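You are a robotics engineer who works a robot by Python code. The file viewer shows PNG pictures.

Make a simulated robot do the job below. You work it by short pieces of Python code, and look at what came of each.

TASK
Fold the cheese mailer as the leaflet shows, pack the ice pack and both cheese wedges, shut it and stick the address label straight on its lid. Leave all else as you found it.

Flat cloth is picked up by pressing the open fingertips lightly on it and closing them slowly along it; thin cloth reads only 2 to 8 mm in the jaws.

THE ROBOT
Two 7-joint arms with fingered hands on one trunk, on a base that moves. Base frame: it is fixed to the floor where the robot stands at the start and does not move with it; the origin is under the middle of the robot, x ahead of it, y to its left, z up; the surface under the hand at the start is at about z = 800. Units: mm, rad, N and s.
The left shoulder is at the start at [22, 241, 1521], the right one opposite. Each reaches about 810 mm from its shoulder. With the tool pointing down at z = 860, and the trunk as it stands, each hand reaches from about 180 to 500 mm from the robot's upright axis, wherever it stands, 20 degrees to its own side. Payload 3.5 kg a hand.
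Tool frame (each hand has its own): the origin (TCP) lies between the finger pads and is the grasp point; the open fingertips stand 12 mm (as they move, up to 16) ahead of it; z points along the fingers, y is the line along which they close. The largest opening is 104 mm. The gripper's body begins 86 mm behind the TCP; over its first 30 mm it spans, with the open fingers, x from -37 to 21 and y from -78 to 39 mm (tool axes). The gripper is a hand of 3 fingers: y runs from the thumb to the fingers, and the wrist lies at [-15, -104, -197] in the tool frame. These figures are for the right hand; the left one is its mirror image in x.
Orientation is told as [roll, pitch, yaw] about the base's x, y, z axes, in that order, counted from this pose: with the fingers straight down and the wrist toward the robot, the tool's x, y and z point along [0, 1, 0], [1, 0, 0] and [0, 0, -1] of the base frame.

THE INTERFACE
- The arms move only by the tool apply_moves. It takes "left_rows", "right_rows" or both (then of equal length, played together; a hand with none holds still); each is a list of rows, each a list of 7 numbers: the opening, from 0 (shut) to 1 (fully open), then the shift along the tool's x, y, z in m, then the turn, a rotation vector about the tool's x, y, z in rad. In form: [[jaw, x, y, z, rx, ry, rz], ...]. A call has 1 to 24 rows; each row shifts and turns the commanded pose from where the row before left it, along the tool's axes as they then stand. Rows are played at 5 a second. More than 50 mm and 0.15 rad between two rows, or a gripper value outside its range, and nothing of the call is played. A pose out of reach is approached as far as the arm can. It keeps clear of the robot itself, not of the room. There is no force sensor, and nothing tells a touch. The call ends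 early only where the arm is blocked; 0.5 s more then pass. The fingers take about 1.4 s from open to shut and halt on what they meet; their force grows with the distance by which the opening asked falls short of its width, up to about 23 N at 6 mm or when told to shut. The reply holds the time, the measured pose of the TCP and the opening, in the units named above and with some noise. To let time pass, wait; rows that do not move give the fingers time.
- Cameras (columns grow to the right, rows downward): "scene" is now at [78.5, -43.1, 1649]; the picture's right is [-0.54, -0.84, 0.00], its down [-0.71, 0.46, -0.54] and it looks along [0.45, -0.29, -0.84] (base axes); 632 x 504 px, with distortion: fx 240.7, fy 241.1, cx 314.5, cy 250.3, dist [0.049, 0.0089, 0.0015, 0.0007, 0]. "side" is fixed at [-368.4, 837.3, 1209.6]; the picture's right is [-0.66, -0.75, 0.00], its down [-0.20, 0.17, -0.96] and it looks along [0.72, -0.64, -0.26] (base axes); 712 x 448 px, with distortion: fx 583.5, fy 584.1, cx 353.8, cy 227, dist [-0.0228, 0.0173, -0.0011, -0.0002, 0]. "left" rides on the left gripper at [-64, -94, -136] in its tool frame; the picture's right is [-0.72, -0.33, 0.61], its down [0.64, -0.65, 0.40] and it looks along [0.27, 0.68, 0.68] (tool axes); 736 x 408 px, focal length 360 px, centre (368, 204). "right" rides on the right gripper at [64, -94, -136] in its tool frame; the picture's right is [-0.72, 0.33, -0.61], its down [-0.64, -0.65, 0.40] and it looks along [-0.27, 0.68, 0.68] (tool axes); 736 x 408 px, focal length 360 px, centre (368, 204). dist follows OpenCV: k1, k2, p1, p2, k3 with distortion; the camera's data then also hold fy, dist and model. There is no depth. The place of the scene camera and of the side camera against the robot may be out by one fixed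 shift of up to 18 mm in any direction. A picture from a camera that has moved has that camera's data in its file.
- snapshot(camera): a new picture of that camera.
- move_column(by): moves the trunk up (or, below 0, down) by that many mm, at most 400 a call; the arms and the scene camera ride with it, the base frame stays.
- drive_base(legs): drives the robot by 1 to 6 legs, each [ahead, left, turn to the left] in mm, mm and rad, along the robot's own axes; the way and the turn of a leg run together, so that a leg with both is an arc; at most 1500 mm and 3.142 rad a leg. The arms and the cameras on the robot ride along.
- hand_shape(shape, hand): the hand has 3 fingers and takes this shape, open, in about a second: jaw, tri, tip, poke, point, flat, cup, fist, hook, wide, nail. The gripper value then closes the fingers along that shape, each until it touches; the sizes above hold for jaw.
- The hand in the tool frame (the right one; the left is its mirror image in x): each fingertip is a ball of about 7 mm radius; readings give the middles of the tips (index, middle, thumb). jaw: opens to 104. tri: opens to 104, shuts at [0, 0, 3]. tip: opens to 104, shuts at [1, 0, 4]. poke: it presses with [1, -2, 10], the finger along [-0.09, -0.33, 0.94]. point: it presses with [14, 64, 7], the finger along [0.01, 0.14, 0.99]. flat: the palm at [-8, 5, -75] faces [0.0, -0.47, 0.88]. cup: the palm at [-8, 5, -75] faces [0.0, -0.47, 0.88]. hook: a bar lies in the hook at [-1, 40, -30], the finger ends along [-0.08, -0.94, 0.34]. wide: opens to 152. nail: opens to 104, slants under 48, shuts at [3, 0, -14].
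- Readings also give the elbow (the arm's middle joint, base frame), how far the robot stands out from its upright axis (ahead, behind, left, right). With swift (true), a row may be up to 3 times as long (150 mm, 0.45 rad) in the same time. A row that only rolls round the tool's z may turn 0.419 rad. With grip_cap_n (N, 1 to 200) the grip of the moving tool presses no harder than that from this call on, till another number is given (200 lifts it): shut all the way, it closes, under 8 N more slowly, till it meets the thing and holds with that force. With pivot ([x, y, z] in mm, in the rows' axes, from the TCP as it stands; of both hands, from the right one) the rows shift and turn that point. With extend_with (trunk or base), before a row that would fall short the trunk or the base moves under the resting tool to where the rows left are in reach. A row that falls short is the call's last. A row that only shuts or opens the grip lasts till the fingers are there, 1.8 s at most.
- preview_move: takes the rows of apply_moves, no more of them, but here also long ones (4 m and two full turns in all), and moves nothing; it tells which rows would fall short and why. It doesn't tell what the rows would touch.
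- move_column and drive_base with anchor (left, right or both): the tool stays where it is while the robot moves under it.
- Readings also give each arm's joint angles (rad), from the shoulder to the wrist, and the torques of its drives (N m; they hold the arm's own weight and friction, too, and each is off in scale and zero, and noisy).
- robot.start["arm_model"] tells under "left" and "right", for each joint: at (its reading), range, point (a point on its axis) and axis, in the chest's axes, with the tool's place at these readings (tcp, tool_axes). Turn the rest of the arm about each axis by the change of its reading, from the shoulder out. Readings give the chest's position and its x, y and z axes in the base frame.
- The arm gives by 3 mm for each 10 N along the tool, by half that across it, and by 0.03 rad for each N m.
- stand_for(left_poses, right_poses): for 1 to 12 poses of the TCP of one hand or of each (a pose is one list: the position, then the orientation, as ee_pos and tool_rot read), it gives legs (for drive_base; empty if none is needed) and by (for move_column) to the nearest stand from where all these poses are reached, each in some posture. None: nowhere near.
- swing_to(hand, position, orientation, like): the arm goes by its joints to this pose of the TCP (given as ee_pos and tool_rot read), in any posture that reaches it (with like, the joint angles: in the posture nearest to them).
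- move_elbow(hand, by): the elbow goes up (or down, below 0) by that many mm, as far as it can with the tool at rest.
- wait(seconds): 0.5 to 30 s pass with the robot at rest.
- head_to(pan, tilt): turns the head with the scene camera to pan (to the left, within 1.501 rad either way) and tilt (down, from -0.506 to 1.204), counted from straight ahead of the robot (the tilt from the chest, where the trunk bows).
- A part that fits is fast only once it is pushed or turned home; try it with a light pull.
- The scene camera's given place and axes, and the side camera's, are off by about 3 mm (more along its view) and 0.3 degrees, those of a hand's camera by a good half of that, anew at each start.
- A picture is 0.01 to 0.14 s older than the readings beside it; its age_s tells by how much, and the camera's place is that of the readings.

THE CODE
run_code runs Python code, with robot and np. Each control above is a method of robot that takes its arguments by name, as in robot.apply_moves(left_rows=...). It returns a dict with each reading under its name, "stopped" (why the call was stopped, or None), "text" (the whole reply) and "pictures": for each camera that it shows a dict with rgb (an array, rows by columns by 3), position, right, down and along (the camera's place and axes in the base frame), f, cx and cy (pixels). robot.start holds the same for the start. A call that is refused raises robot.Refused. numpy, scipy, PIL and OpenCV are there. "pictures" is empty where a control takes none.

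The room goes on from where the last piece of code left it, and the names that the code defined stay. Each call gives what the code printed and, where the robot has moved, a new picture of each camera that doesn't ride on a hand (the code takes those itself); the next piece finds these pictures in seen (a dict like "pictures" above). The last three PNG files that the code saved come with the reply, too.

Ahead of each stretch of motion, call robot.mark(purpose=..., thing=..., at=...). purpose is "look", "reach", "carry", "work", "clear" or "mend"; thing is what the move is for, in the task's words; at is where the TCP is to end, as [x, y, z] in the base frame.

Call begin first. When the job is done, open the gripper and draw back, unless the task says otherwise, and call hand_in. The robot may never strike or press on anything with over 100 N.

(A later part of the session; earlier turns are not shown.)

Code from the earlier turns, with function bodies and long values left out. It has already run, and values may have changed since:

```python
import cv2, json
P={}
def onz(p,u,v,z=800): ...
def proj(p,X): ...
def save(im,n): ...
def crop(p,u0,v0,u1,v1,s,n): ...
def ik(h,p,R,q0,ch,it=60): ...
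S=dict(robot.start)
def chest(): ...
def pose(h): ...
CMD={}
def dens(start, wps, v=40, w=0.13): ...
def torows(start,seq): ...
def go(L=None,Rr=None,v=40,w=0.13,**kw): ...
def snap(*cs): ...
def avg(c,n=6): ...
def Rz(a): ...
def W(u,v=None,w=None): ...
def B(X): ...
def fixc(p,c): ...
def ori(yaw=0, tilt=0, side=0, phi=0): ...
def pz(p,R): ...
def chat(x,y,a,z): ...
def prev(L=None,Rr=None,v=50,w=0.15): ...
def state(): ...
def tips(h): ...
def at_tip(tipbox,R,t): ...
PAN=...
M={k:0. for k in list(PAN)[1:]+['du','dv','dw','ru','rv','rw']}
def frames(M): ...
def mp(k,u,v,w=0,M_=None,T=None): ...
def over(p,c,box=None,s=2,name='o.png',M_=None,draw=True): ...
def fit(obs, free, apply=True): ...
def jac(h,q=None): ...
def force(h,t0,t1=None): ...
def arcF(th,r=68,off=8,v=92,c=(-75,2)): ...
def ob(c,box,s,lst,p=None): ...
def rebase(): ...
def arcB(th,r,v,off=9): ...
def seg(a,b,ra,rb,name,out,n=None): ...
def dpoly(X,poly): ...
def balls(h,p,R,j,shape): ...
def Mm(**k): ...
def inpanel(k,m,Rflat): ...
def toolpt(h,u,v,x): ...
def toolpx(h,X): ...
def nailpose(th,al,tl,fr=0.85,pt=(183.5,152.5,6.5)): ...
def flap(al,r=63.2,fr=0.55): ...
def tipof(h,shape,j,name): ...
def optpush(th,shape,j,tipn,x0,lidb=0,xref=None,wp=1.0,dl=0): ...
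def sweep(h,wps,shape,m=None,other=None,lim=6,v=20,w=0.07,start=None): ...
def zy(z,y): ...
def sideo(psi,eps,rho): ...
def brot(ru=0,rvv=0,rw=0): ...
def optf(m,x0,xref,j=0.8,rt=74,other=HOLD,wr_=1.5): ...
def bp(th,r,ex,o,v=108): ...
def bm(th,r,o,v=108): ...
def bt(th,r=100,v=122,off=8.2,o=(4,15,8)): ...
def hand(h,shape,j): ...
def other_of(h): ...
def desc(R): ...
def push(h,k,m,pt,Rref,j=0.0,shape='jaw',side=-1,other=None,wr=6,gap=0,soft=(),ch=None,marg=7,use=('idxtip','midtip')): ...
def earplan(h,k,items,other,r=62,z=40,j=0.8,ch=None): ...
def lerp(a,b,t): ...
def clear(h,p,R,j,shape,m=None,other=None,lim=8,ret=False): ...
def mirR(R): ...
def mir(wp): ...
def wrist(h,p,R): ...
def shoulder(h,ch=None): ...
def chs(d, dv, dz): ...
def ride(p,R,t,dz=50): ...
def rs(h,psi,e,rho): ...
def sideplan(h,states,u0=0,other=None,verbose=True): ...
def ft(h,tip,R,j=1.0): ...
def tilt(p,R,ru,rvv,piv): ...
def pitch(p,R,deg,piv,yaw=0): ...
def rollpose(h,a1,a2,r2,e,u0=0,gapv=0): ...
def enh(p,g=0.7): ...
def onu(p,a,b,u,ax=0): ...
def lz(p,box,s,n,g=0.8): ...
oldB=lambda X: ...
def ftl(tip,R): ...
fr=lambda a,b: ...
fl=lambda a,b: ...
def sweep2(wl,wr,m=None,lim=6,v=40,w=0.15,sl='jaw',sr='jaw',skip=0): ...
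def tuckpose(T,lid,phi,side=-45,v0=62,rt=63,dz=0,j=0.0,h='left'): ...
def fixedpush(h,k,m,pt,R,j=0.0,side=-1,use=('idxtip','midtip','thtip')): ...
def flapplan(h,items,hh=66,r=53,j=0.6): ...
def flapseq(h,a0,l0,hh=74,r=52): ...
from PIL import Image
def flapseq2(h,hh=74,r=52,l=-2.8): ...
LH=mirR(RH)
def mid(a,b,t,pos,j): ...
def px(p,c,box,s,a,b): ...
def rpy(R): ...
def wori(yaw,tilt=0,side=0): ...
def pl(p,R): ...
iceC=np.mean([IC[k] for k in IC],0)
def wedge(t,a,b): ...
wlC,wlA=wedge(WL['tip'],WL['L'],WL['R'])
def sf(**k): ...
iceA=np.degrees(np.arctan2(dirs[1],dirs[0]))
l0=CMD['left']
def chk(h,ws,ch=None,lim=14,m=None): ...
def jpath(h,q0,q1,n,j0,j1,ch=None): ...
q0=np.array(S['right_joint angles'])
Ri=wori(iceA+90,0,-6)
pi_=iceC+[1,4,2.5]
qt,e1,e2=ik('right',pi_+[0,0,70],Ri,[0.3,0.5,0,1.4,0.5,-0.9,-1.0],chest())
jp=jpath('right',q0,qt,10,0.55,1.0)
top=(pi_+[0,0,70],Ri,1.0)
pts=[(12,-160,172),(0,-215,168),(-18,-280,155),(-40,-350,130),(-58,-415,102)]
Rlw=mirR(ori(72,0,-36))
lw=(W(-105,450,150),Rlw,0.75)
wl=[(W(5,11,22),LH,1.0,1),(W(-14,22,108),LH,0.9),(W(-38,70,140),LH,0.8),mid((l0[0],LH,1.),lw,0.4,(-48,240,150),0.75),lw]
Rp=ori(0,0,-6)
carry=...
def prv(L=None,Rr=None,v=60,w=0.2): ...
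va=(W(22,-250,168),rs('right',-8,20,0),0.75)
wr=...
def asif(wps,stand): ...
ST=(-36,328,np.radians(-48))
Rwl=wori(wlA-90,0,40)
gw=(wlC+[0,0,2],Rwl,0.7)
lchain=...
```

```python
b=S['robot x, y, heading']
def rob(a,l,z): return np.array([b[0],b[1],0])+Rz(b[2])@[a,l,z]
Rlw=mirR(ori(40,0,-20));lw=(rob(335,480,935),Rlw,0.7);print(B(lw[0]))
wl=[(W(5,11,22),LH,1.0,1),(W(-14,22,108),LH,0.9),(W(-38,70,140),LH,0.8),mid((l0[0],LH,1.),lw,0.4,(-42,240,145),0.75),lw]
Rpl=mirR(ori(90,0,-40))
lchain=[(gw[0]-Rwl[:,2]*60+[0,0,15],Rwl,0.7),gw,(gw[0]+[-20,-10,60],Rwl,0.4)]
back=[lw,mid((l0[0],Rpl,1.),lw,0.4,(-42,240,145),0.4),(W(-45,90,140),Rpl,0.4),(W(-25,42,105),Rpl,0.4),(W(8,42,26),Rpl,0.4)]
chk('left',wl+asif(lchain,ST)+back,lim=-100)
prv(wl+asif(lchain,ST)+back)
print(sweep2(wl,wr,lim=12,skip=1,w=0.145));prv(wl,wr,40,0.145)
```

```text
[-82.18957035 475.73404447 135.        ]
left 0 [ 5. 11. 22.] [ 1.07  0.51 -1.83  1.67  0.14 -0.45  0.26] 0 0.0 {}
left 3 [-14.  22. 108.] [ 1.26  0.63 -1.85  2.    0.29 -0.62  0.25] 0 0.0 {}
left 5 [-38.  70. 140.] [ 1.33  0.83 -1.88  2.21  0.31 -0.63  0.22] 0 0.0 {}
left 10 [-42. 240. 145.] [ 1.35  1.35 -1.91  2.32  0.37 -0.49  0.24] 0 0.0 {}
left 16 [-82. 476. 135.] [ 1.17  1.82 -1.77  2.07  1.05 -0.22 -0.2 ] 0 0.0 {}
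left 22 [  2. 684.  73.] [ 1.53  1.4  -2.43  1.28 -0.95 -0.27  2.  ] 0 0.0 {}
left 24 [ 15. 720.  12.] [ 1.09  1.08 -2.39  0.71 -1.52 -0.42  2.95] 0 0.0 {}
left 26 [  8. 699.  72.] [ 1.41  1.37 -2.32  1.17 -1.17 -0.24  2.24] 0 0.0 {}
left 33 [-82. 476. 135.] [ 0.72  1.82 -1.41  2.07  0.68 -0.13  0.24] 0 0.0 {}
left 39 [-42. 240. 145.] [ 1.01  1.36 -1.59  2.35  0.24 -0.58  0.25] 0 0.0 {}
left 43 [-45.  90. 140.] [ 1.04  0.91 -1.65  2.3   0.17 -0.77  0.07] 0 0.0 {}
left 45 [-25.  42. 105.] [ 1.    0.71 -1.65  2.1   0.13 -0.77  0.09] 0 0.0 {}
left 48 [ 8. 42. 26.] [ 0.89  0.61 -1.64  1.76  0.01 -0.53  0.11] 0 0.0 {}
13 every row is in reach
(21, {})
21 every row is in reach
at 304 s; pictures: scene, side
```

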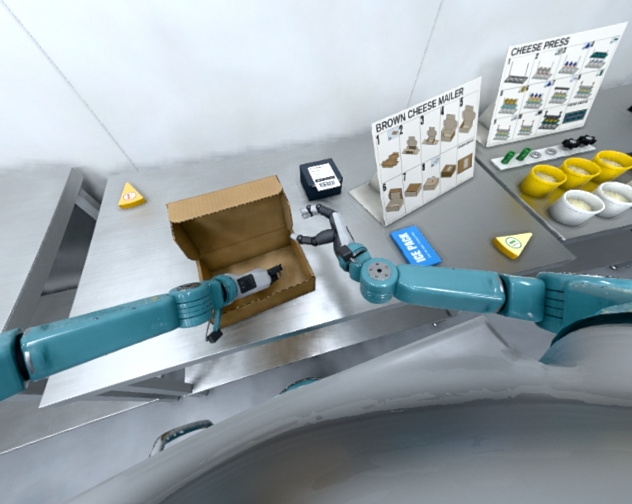

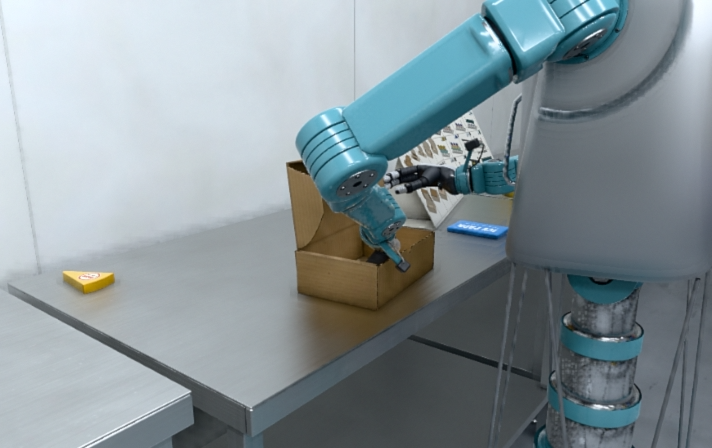

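```python
robot.mark(purpose='reach',thing='ice pack',at=list(map(float,pi_)))
go(L=wl,Rr=wr,v=40,w=0.145)
for c in ['right','scene']: avg(c,3)
def drawpoly(p,c,polys,box=None,s=2,name='a.png',col=(255,0,60)):
    q=fixc(p,c);H,Wd=p['rgb'].shape[:2];u0,v0,u1,v1=box or (0,0,Wd,H);crop(p,u0,v0,u1,v1,s,name);a=np.array(Image.open(name))
    for poly in polys:
        X=np.array(list(poly)+[poly[0]]);X=np.concatenate([np.linspace(X[i],X[i+1],8) for i in range(len(X)-1)]);uv=(proj(q,X)-[u0,v0]+.5)*s;ok=(X-q['position'])@q['along']>15
        for i in range(len(X)-1):
            if ok[i] and ok[i+1] and np.abs(uv[i:i+2]).max()<1e4: cv2.line(a,tuple(np.int32(uv[i]*8)),tuple(np.int32(uv[i+1]*8)),col,1,cv2.LINE_AA,3)
    save(a,name)
def rect(c,ang,l,w,z): return [np.array([c[0],c[1],z])+Rz(np.radians(ang))@[sx*l/2,sy*w/2,0] for sx,sy in((1,1),(1,-1),(-1,-1),(-1,1))]
drawpoly(P['right'],'right',[rect(pi_,iceA,139,88,812),rect(pi_,iceA,139,88,800)])
over(P['scene'],'scene',(150,160,350,340),5,'c.png')
```

```text
left box [-85.4 477.4 139.2] gap 74.5 err [-3.2  1.7  4.2] [ 0.002  0.    -0.   ] q [1.15, 1.84, -1.751, 2.086, 1.051, -0.225, -0.204]
right box [ -66.9 -455.9   80.3] gap 97.9 err [ 0.8  0.3 -0.2] [ 0.004 -0.003  0.005] q [0.349, 1.005, -0.255, 1.237, 1.695, -1.471, -1.806]
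at 311 s; pictures: scene, side, a.png, c.png
```

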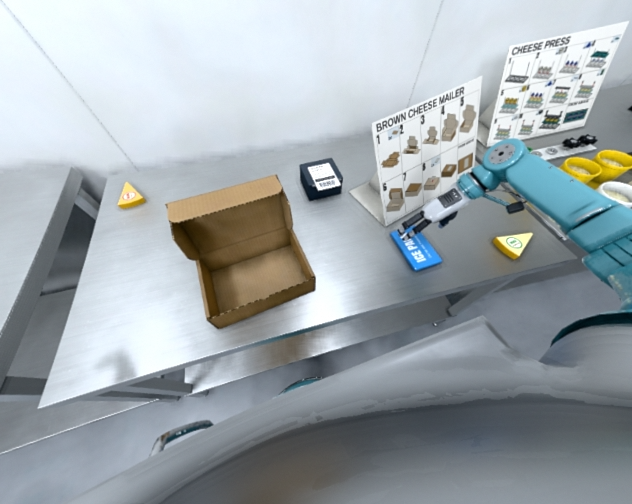

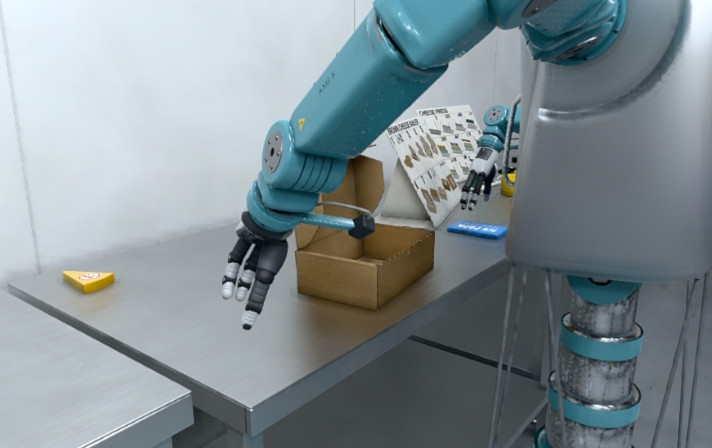

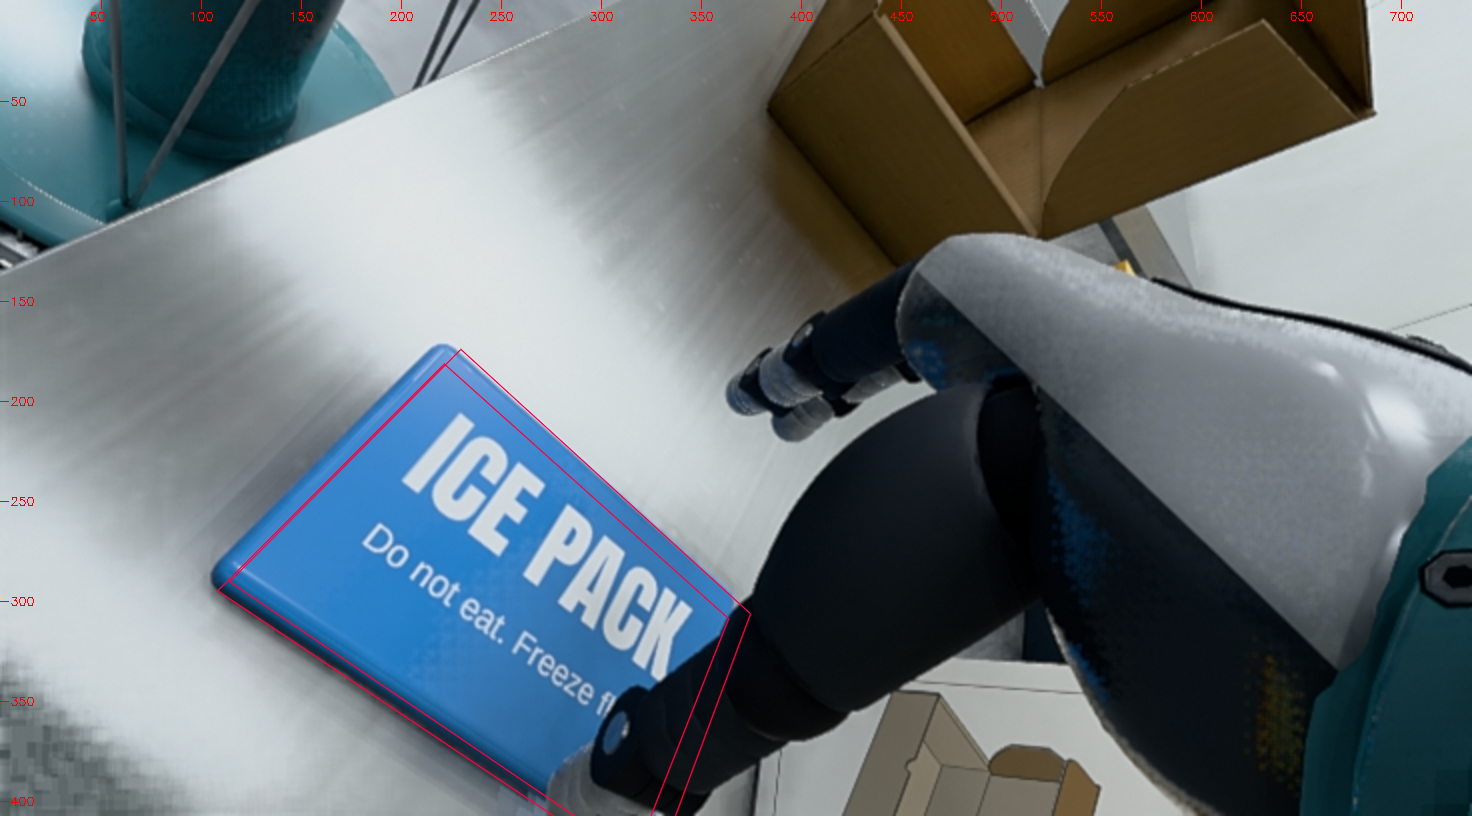

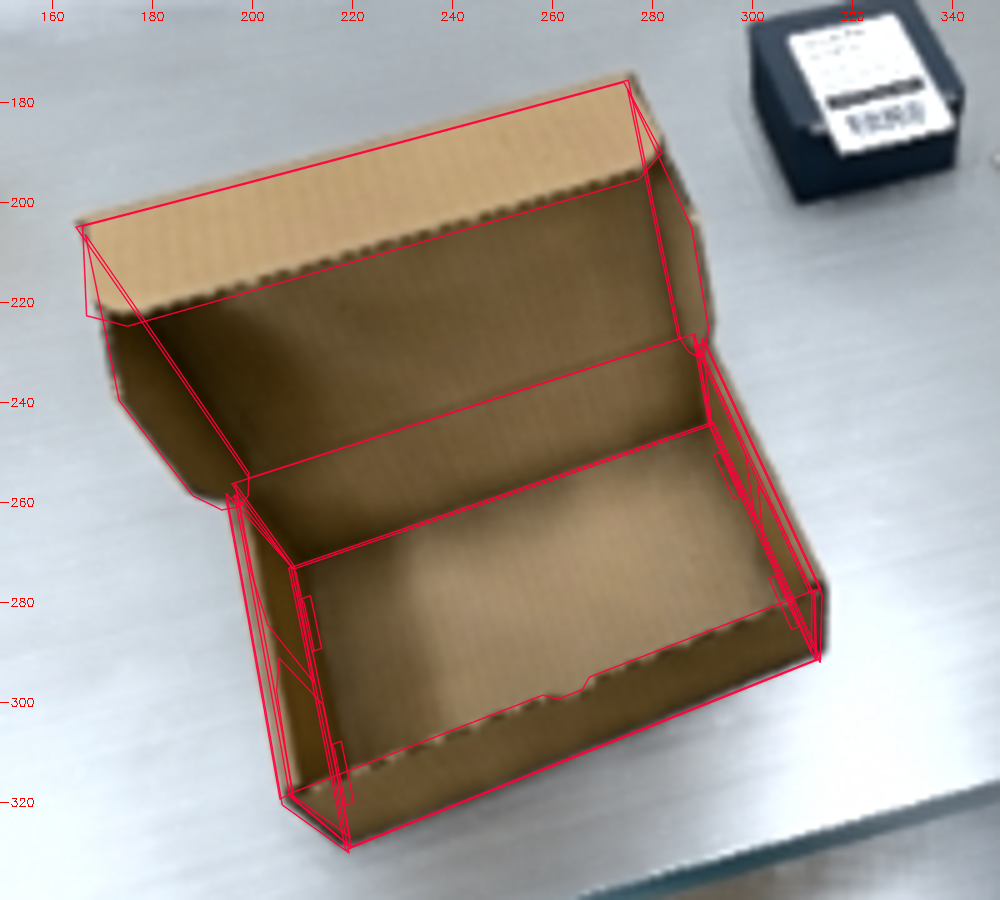

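```python
pr=P['right'];Q=Rz(np.radians(iceA))
def loc(a,b,z): return np.round((onz(*px(pr,'right',(0,0),2,a,b),z)-pi_)@Q,1)
crop(pr,90,150,400,408,4,'a.png')
for a,b in [(455,349),(600,478),(742,602)]: print('left',loc(a,b,810),loc(a,b,813))
for a,b in [(222,594),(400,713),(545,807)]: print('right',loc(a,b,802))
for a,b in [(220,563),(330,450),(430,348)]: print('near',loc(a,b,806))
print(S['right_fingertips'],(W(tips('right'))-pi_)@Q)
```

```text
left [-70.6  44.   -0.5] [-70.6  41.9   2.5]
left [-8.1 44.9 -0.5] [-9.2 42.8  2.5]
left [65.6 46.8 -0.5] [63.4 44.6  2.5]
right [-68.3 -44.5  -8.5]
right [-16.8 -44.5  -8.5]
right [ 33.4 -43.8  -8.5]
near [-73.5 -40.5  -4.5]
near [-74.6  -3.6  -4.5]
near [-75.8  40.9  -4.5]
[[5.5, 53.8, 4.0], [-11.6, 59.0, 3.6], [-1.3, -58.8, 1.9]] [[ -4.47083238  54.14109493  65.38684523]
 [ 12.45996207  59.41269122  67.66027256]
 [  2.58131891 -58.43545573  67.87630348]]
at 311 s; pictures: a.png
```

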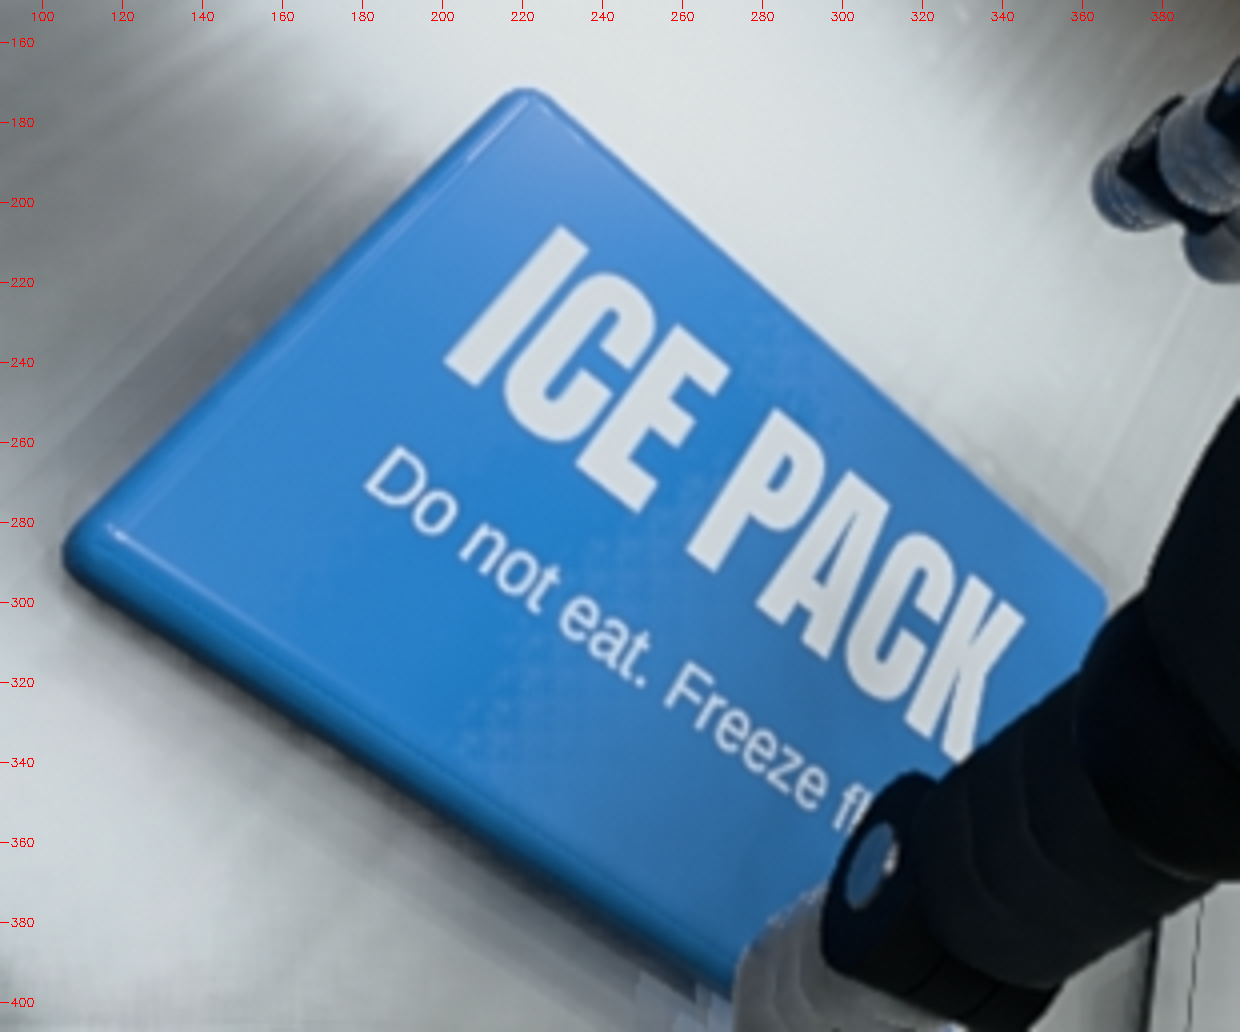

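```python
Ri=wori(iceA+0.7+90,0.9,-4)
pg=pi_+Q@[-5,2,0];pg[2]=810.6
robot.mark(purpose='reach',thing='ice pack',at=list(map(float,pg)))
go(Rr=[(pg+[0,0,22],Ri,1.0,2),(pg,Ri,1.0,2)],quiet=True)
print(np.round((W(tips('right'))-pi_)@Q+[0,0,pi_[2]-800],1));state()
snap('right');drawpoly(P['right'],'right',[rect(pi_+Q@[-3.5,0,0],iceA+.7,141,91,808)])
```

```text
[[ -8.7  56.6  12.5]
 [  8.3  61.9  14.3]
 [ -3.1 -59.7  18.7]]
left box [-85.6 477.6 137.6] gap 74.5 err [-3.4  1.9  2.6] [ 0.002 -0.001 -0.   ] q [1.15, 1.838, -1.751, 2.084, 1.049, -0.225, -0.202]
right box [ -70.7 -453.1   17.6] gap 102.8 err [1.9 0.7 7. ] [-0.024 -0.019 -0.007] q [0.407, 0.885, -0.325, 1.031, 1.607, -1.435, -1.936]
at 312 s; pictures: scene, side, a.png
```

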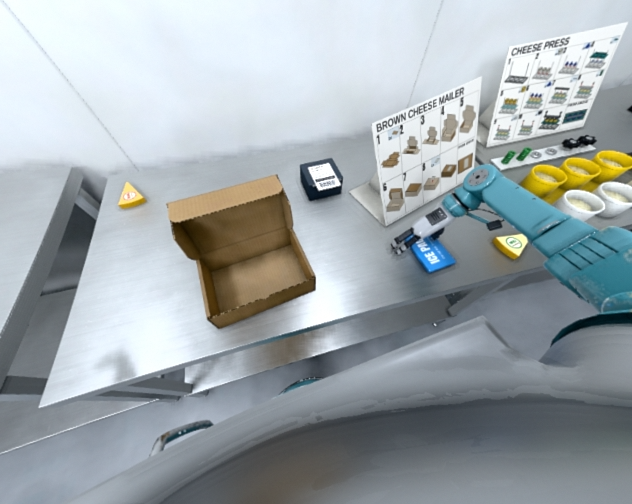

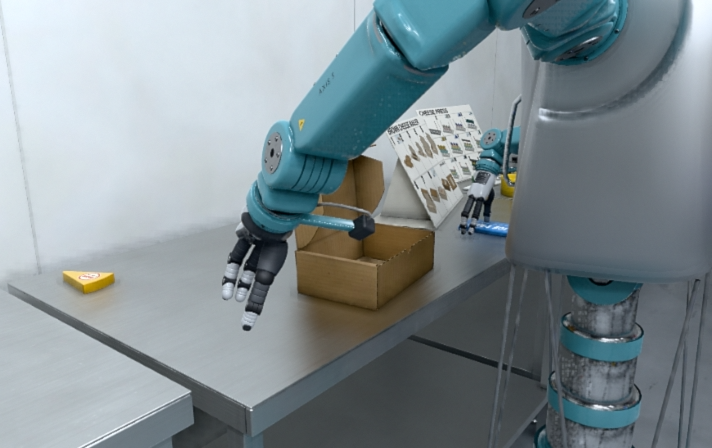

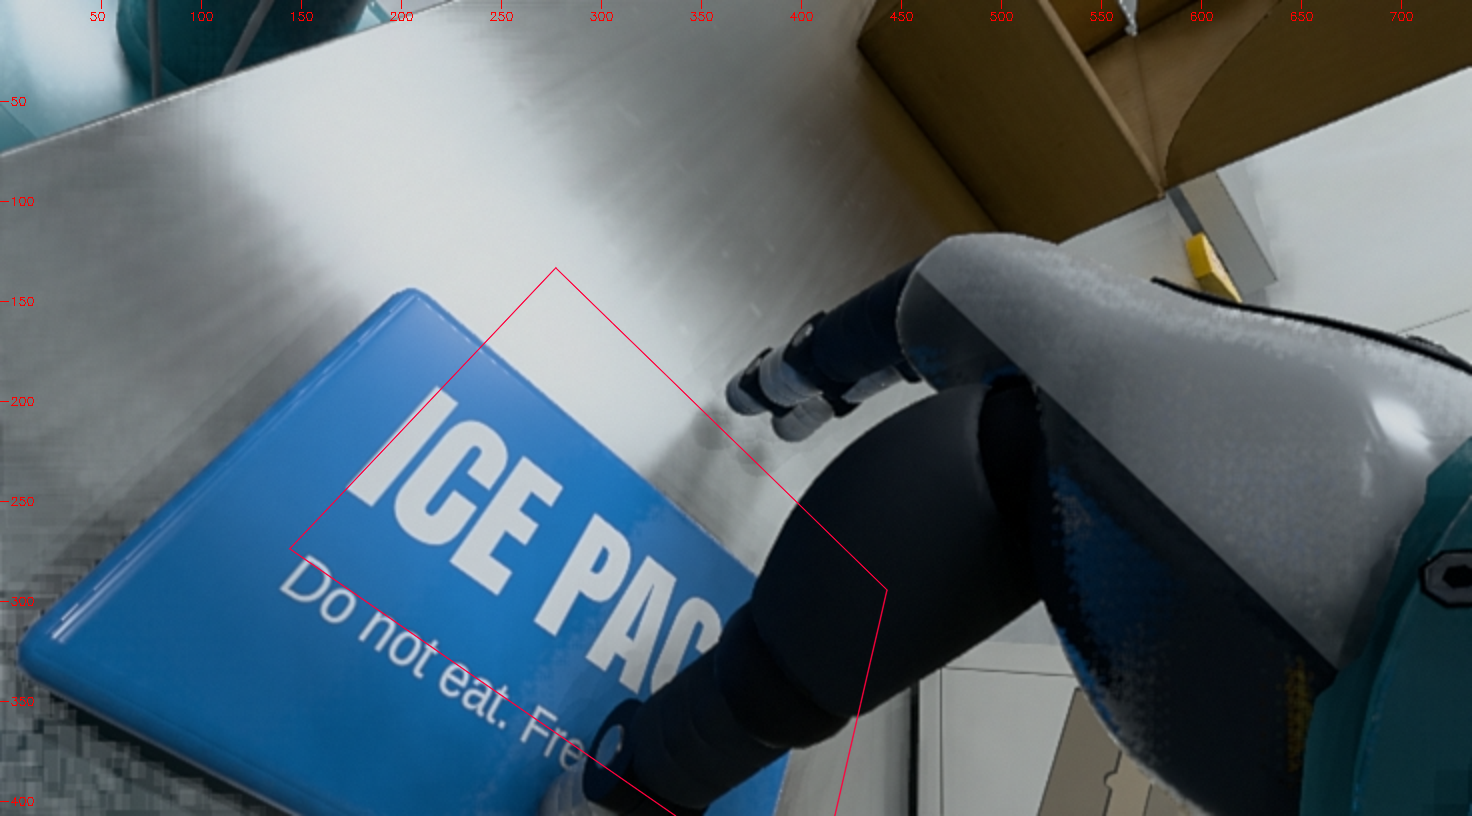

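```python
avg('right',3);avg('scene',3);pr=P['right']
for a,b in [(430,294),(600,440),(752,571)]: print('left',loc(a,b,810))
for a,b in [(40,682),(180,750),(320,812)]: print('right',loc(a,b,802))
for a,b in [(30,628),(200,465),(392,293)]: print('near',loc(a,b,806))
crop(P['scene'],380,200,480,290,9,'b.png');crop(pr,0,120,450,408,3,'a.png')
print(S['right_fingertips'])
```

```text
left [-89.7  10.5  -0.5]
left [-39.8  12.2  -0.5]
left [15.  14.1 -0.5]
right [-85.4 -79.1  -8.5]
right [-64.5 -77.8  -8.5]
right [-40.9 -75.7  -8.5]
near [-91.3 -74.7  -4.5]
near [-93.4 -44.1  -4.5]
near [-95.2   6.8  -4.5]
[[5.5, 53.8, 4.0], [-11.6, 59.0, 3.6], [0.2, -62.6, -0.4]]
at 312 s; pictures: b.png, a.png
```

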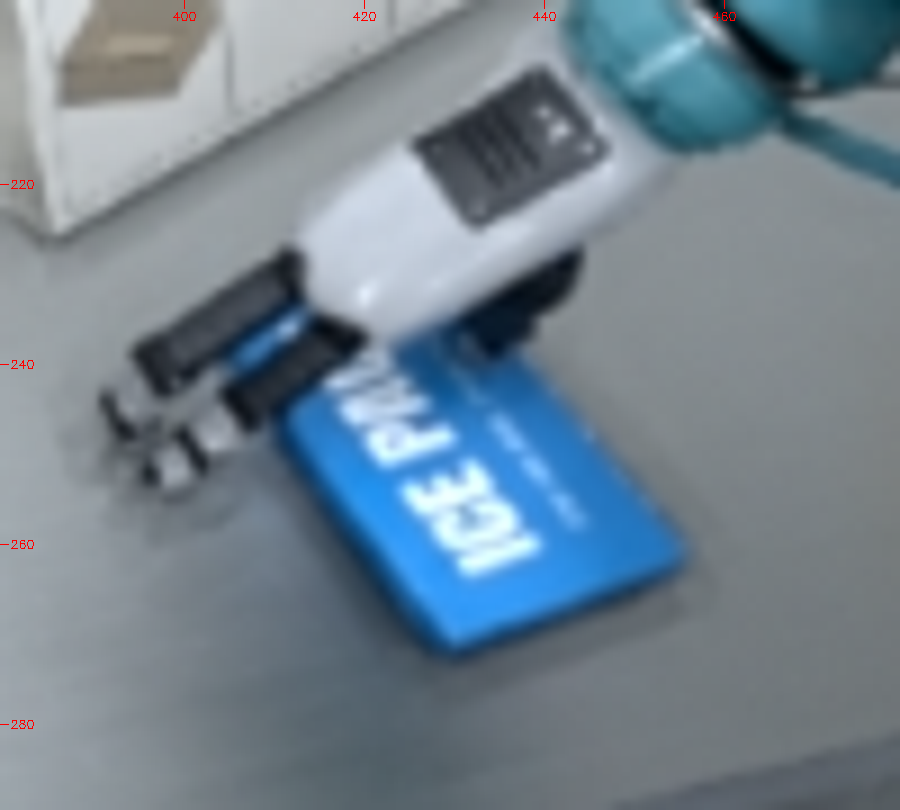

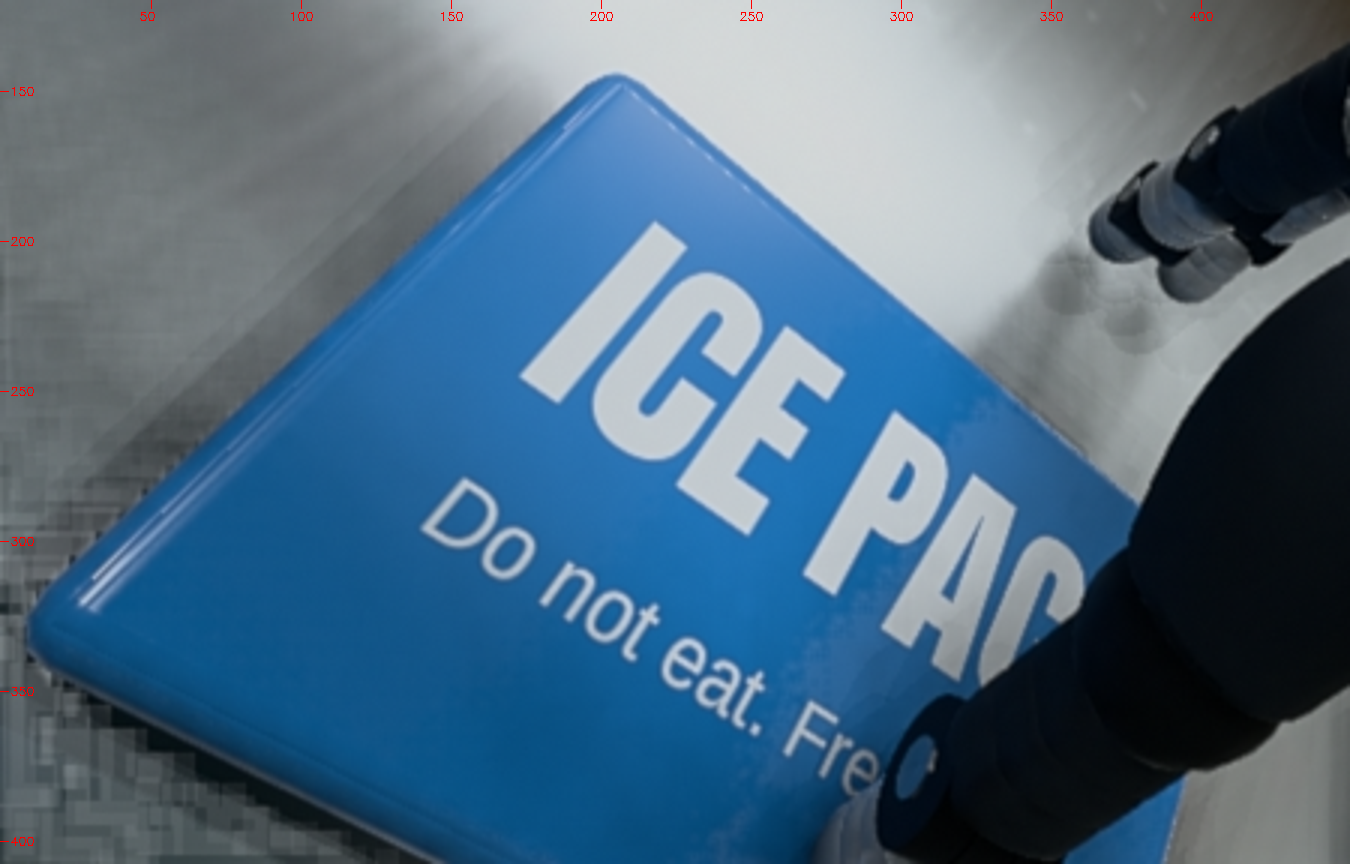

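```python
ic2=pi_+Q@[-22.7,-31.3,0];A2=iceA+2.6;Q2=Rz(np.radians(A2))
Ri=wori(A2+90,0.9,-5)
pg=ic2+Q2@[-1.5,2,0];pg[2]=810.6
robot.mark(purpose='mend',thing='ice pack, which slid aside',at=list(map(float,pg)))
c0=CMD['right']
prv(None,[(pg+[0,0,24],Ri,1.0),(pg,Ri,1.0)])
go(Rr=[(c0[0]+[0,0,20],c0[1],1.0,1),((c0[0]+pg)/2+[0,0,26],Ri,1.0,1),(pg+[0,0,22],Ri,1.0,1)],quiet=True)
print(np.round((W(tips('right'))-ic2)@Q2+[0,0,ic2[2]-800],1))
avg('right',2);pr=P['right'];drawpoly(P['right'],'right',[rect(ic2,A2,141,90,808)])
```

```text
2 every row is in reach
[[ -5.   56.6  28.2]
 [ 12.   61.8  30.3]
 [  1.1 -56.5  29.7]]
at 314 s; pictures: scene, side, a.png
```

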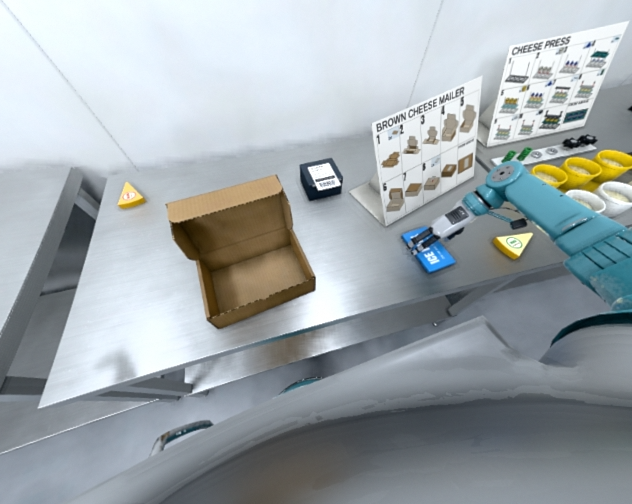

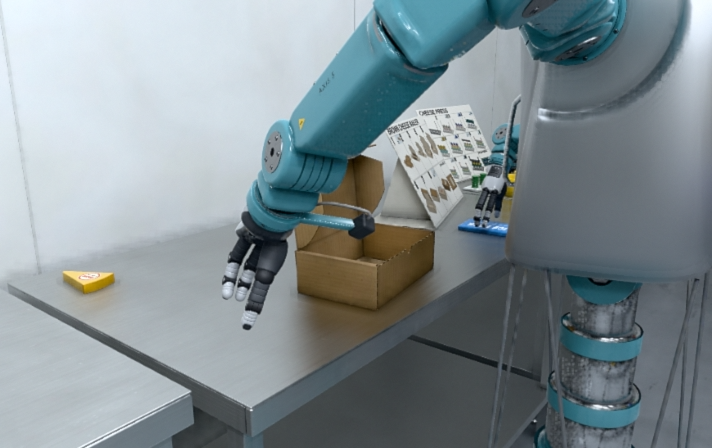

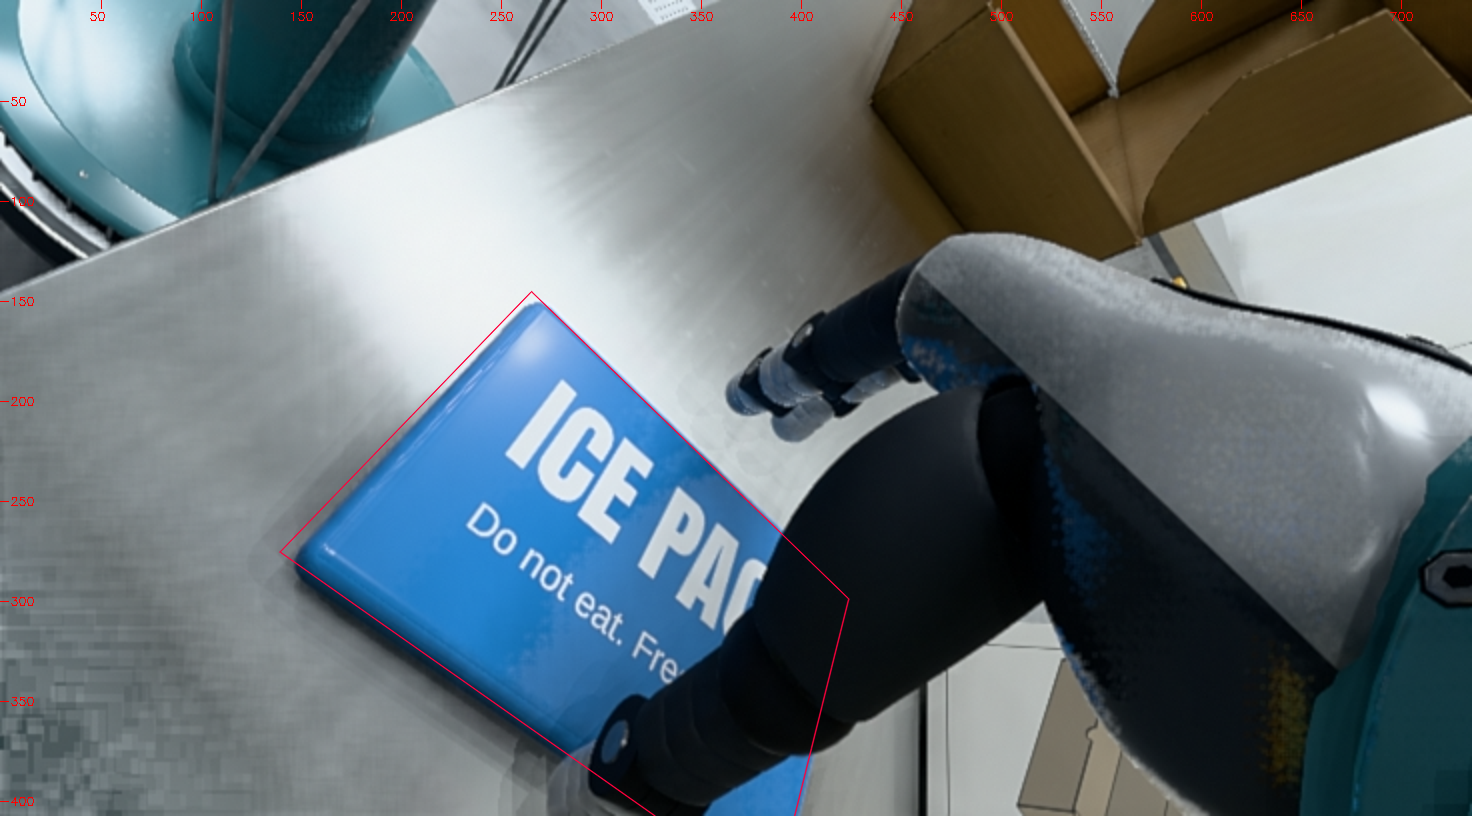

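```python
pg=pg+Q2@[1,-0.5,0.2]
robot.mark(purpose='reach',thing='ice pack',at=list(map(float,pg)))
go(Rr=[(pg,Ri,1.0,2)],quiet=True)
tp=np.round((W(tips('right'))-ic2)@Q2+[0,0,ic2[2]-800],1);print(tp)
snap('right');drawpoly(P['right'],'right',[rect(ic2,A2,141,90,808)])
if tp[:,2].max()<10:
    go(Rr=[(pg,Ri,0.7,1)],grip_cap_n=18)
    print(np.round((W(tips('right'))-ic2)@Q2+[0,0,ic2[2]-800],1))
    snap('right');drawpoly(P['right'],'right',[rect(ic2,A2,141,90,808)],name='b.png')
```

```text
[[ -5.1  57.5   7. ]
 [ 12.5  61.3   9.3]
 [  1.7 -57.1   8.7]]
left box [-84.3 477.1 138.7] gap 74.5 err [-2.1  1.3  3.7] [ 0.002  0.    -0.   ] q [1.15, 1.84, -1.751, 2.086, 1.051, -0.225, -0.204]
right box [ -92.7 -483.3   10.5] gap 84.9 err [ 0.5  0.8 -0.3] [-0.001 -0.006 -0.001] q [0.407, 0.901, -0.297, 0.897, 1.639, -1.496, -2.115]
[[ -5.5  52.2   6.2]
 [ 11.5  53.1   8.7]
 [  0.5 -50.2   8.1]]
at 316 s; pictures: scene, side, a.png, b.png
```

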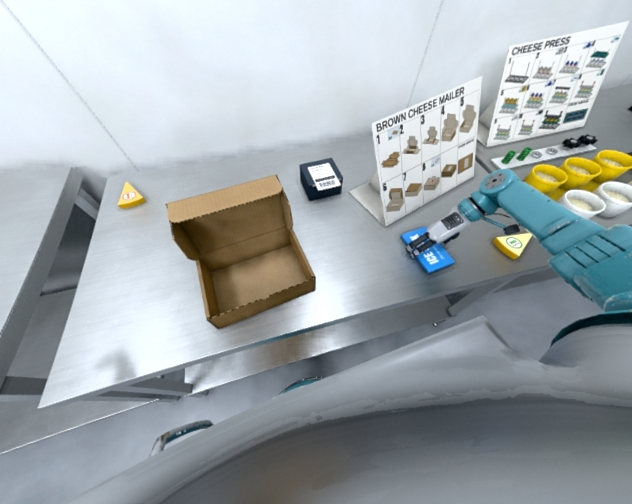

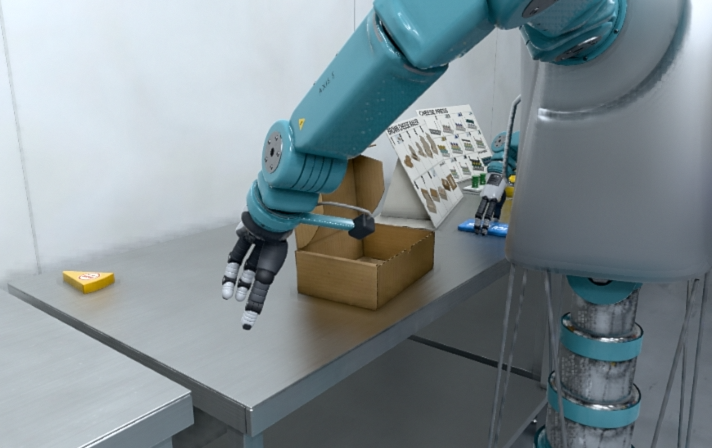

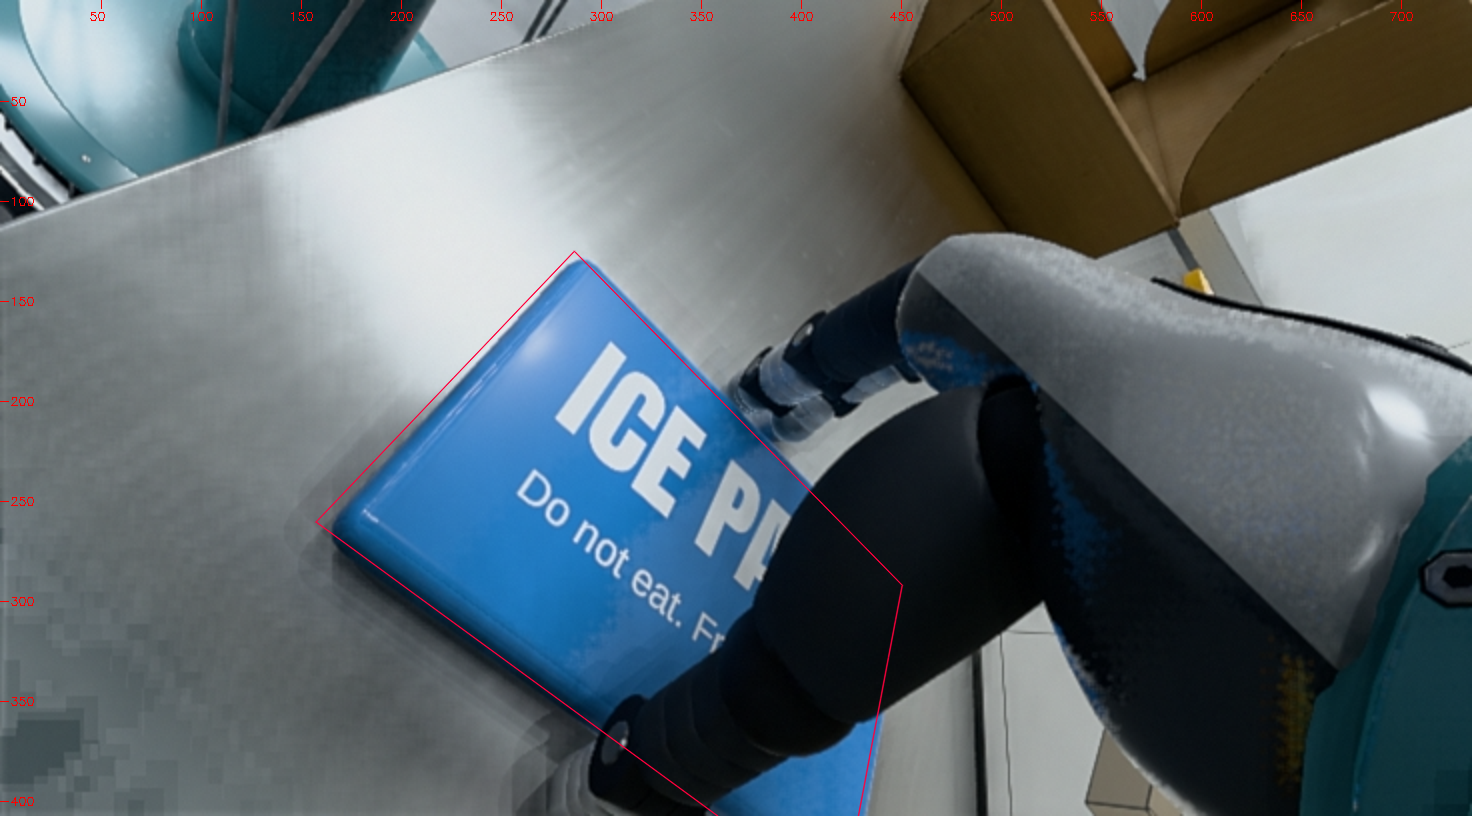

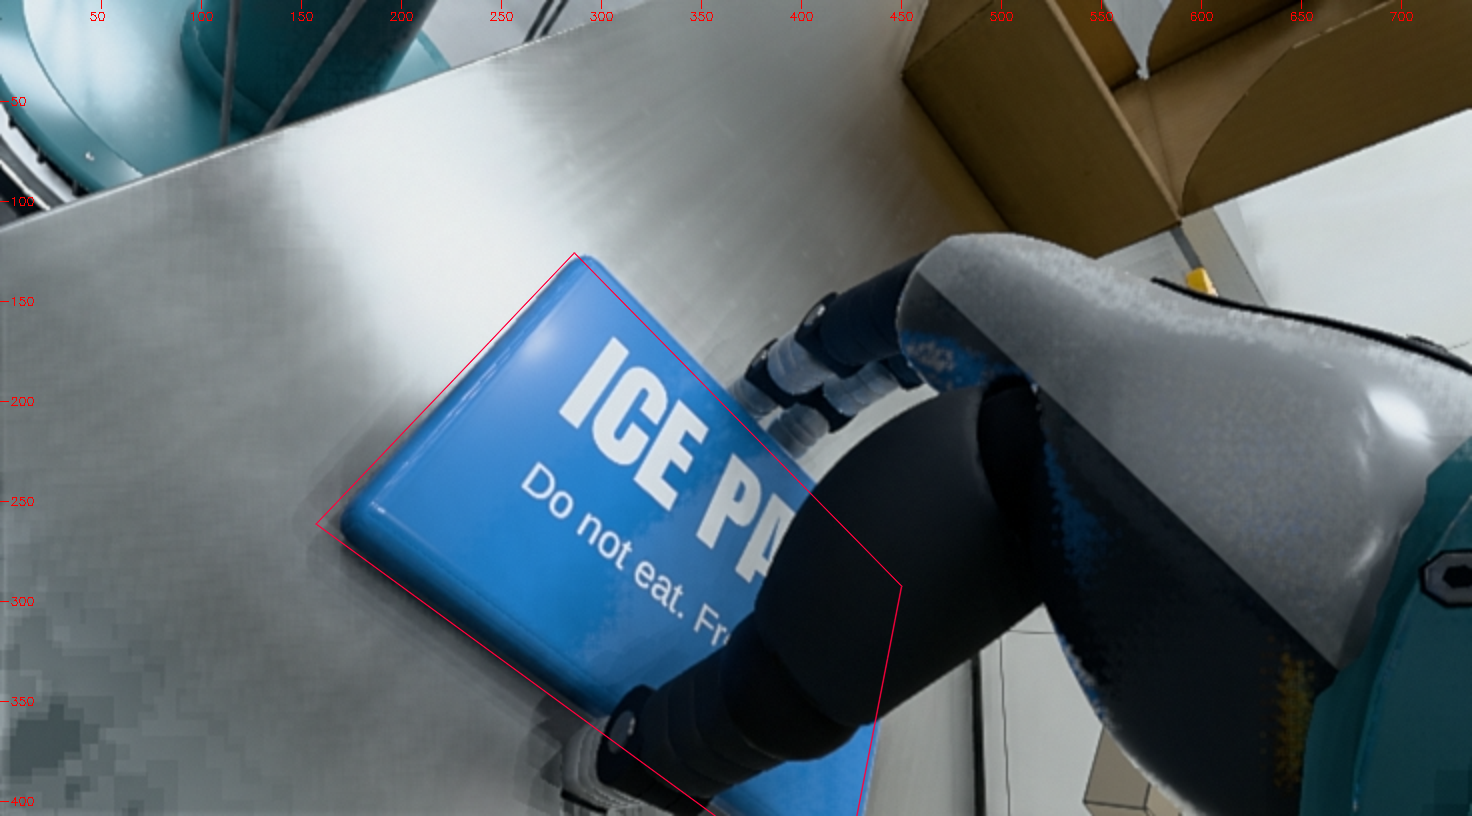

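```python
pT,RT=pose('right')
def grid(c,ang,l,w,zs):
    return np.array([np.array([c[0],c[1],z])+Rz(np.radians(ang))@[x,y,0] for x in np.linspace(-l/2,l/2,9) for y in np.linspace(-w/2,w/2,7) for z in zs])
held=(grid(ic2+Q2@[1,1.5,0],A2,141,90,[800,812])-pT)@RT
def heldclear(h,wps,held,lim=15,m=None):
    T=frames(m or M);out={}
    for i,(p,R,j) in enumerate(dens(CMD[h],wps,15,0.06)):
        X=B(p+held@R.T)
        for k,v in PAN.items():
            Rk,tk=T[k];d=dpoly((X-tk)@Rk,v[3]).min()
            if d<lim and (k not in out or d<out[k][0]): out[k]=(round(d),np.round(B(p)).tolist())
    return out
Rp=ori(0,0.9,-5);jg=0.7
carry=[(pg+[0,0,45],Ri,jg,2),(W(-88,-385,112),ori(62,0.9,-5),jg),(W(-88,-235,128),ori(22,0.9,-5),jg),(W(-70,-90,128),Rp,jg),(W(-22,-12,120),Rp,jg),(W(3,0,92),Rp,jg)]
fin=[(W(3,0,13.5),Rp,jg)]
print(heldclear('right',carry+fin,held));print(sweep('right',carry+[(W(3,0,13.5),Rp,0.85),(W(3,0,13.5),Rp,0.97)],'jaw',lim=12,start=(pg+[0,0,45],Ri,0.85)))
print(B(fin[0][0]+held@Rp.T).min(0),B(fin[0][0]+held@Rp.T).max(0))
prv(None,carry+fin)
robot.mark(purpose='carry',thing='ice pack',at=list(map(float,fin[0][0])))
go(Rr=carry[:1],quiet=True);snap('right');print(S['right_finger_gap']);crop(P['right'],0,0,736,408,2,'a.png')
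```

```text
{'base': (-1, [3.0, -0.0, 14.0])}
{'thtip-base': (-1, 37), 'idxtip-base': (-1, 37), 'midtip-base': (1, 37), 'thtip-table': (3, 37), 'idxtip-table': (3, 37), 'midtip-table': (5, 37), 'idxtip-ice': (7, 1), 'idx-base': (7, 37), 'th-base': (8, 37), 'midtip-ice': (9, 0), 'mid-base': (9, 37), 'mid-B': (9, 38), 'idx-B': (9, 38), 'th-F': (10, 38), 'idx-table': (11, 37), 'idx-ice': (16, 0), 'mid-ice': (17, 0), 'thtip-ice': (17, 1)}
[-42.86279228 -71.53586731   2.46628254] [47.28802068 69.60492027 15.51820208]
17 every row is in reach
86.5
at 317 s; pictures: scene, side, a.png
```

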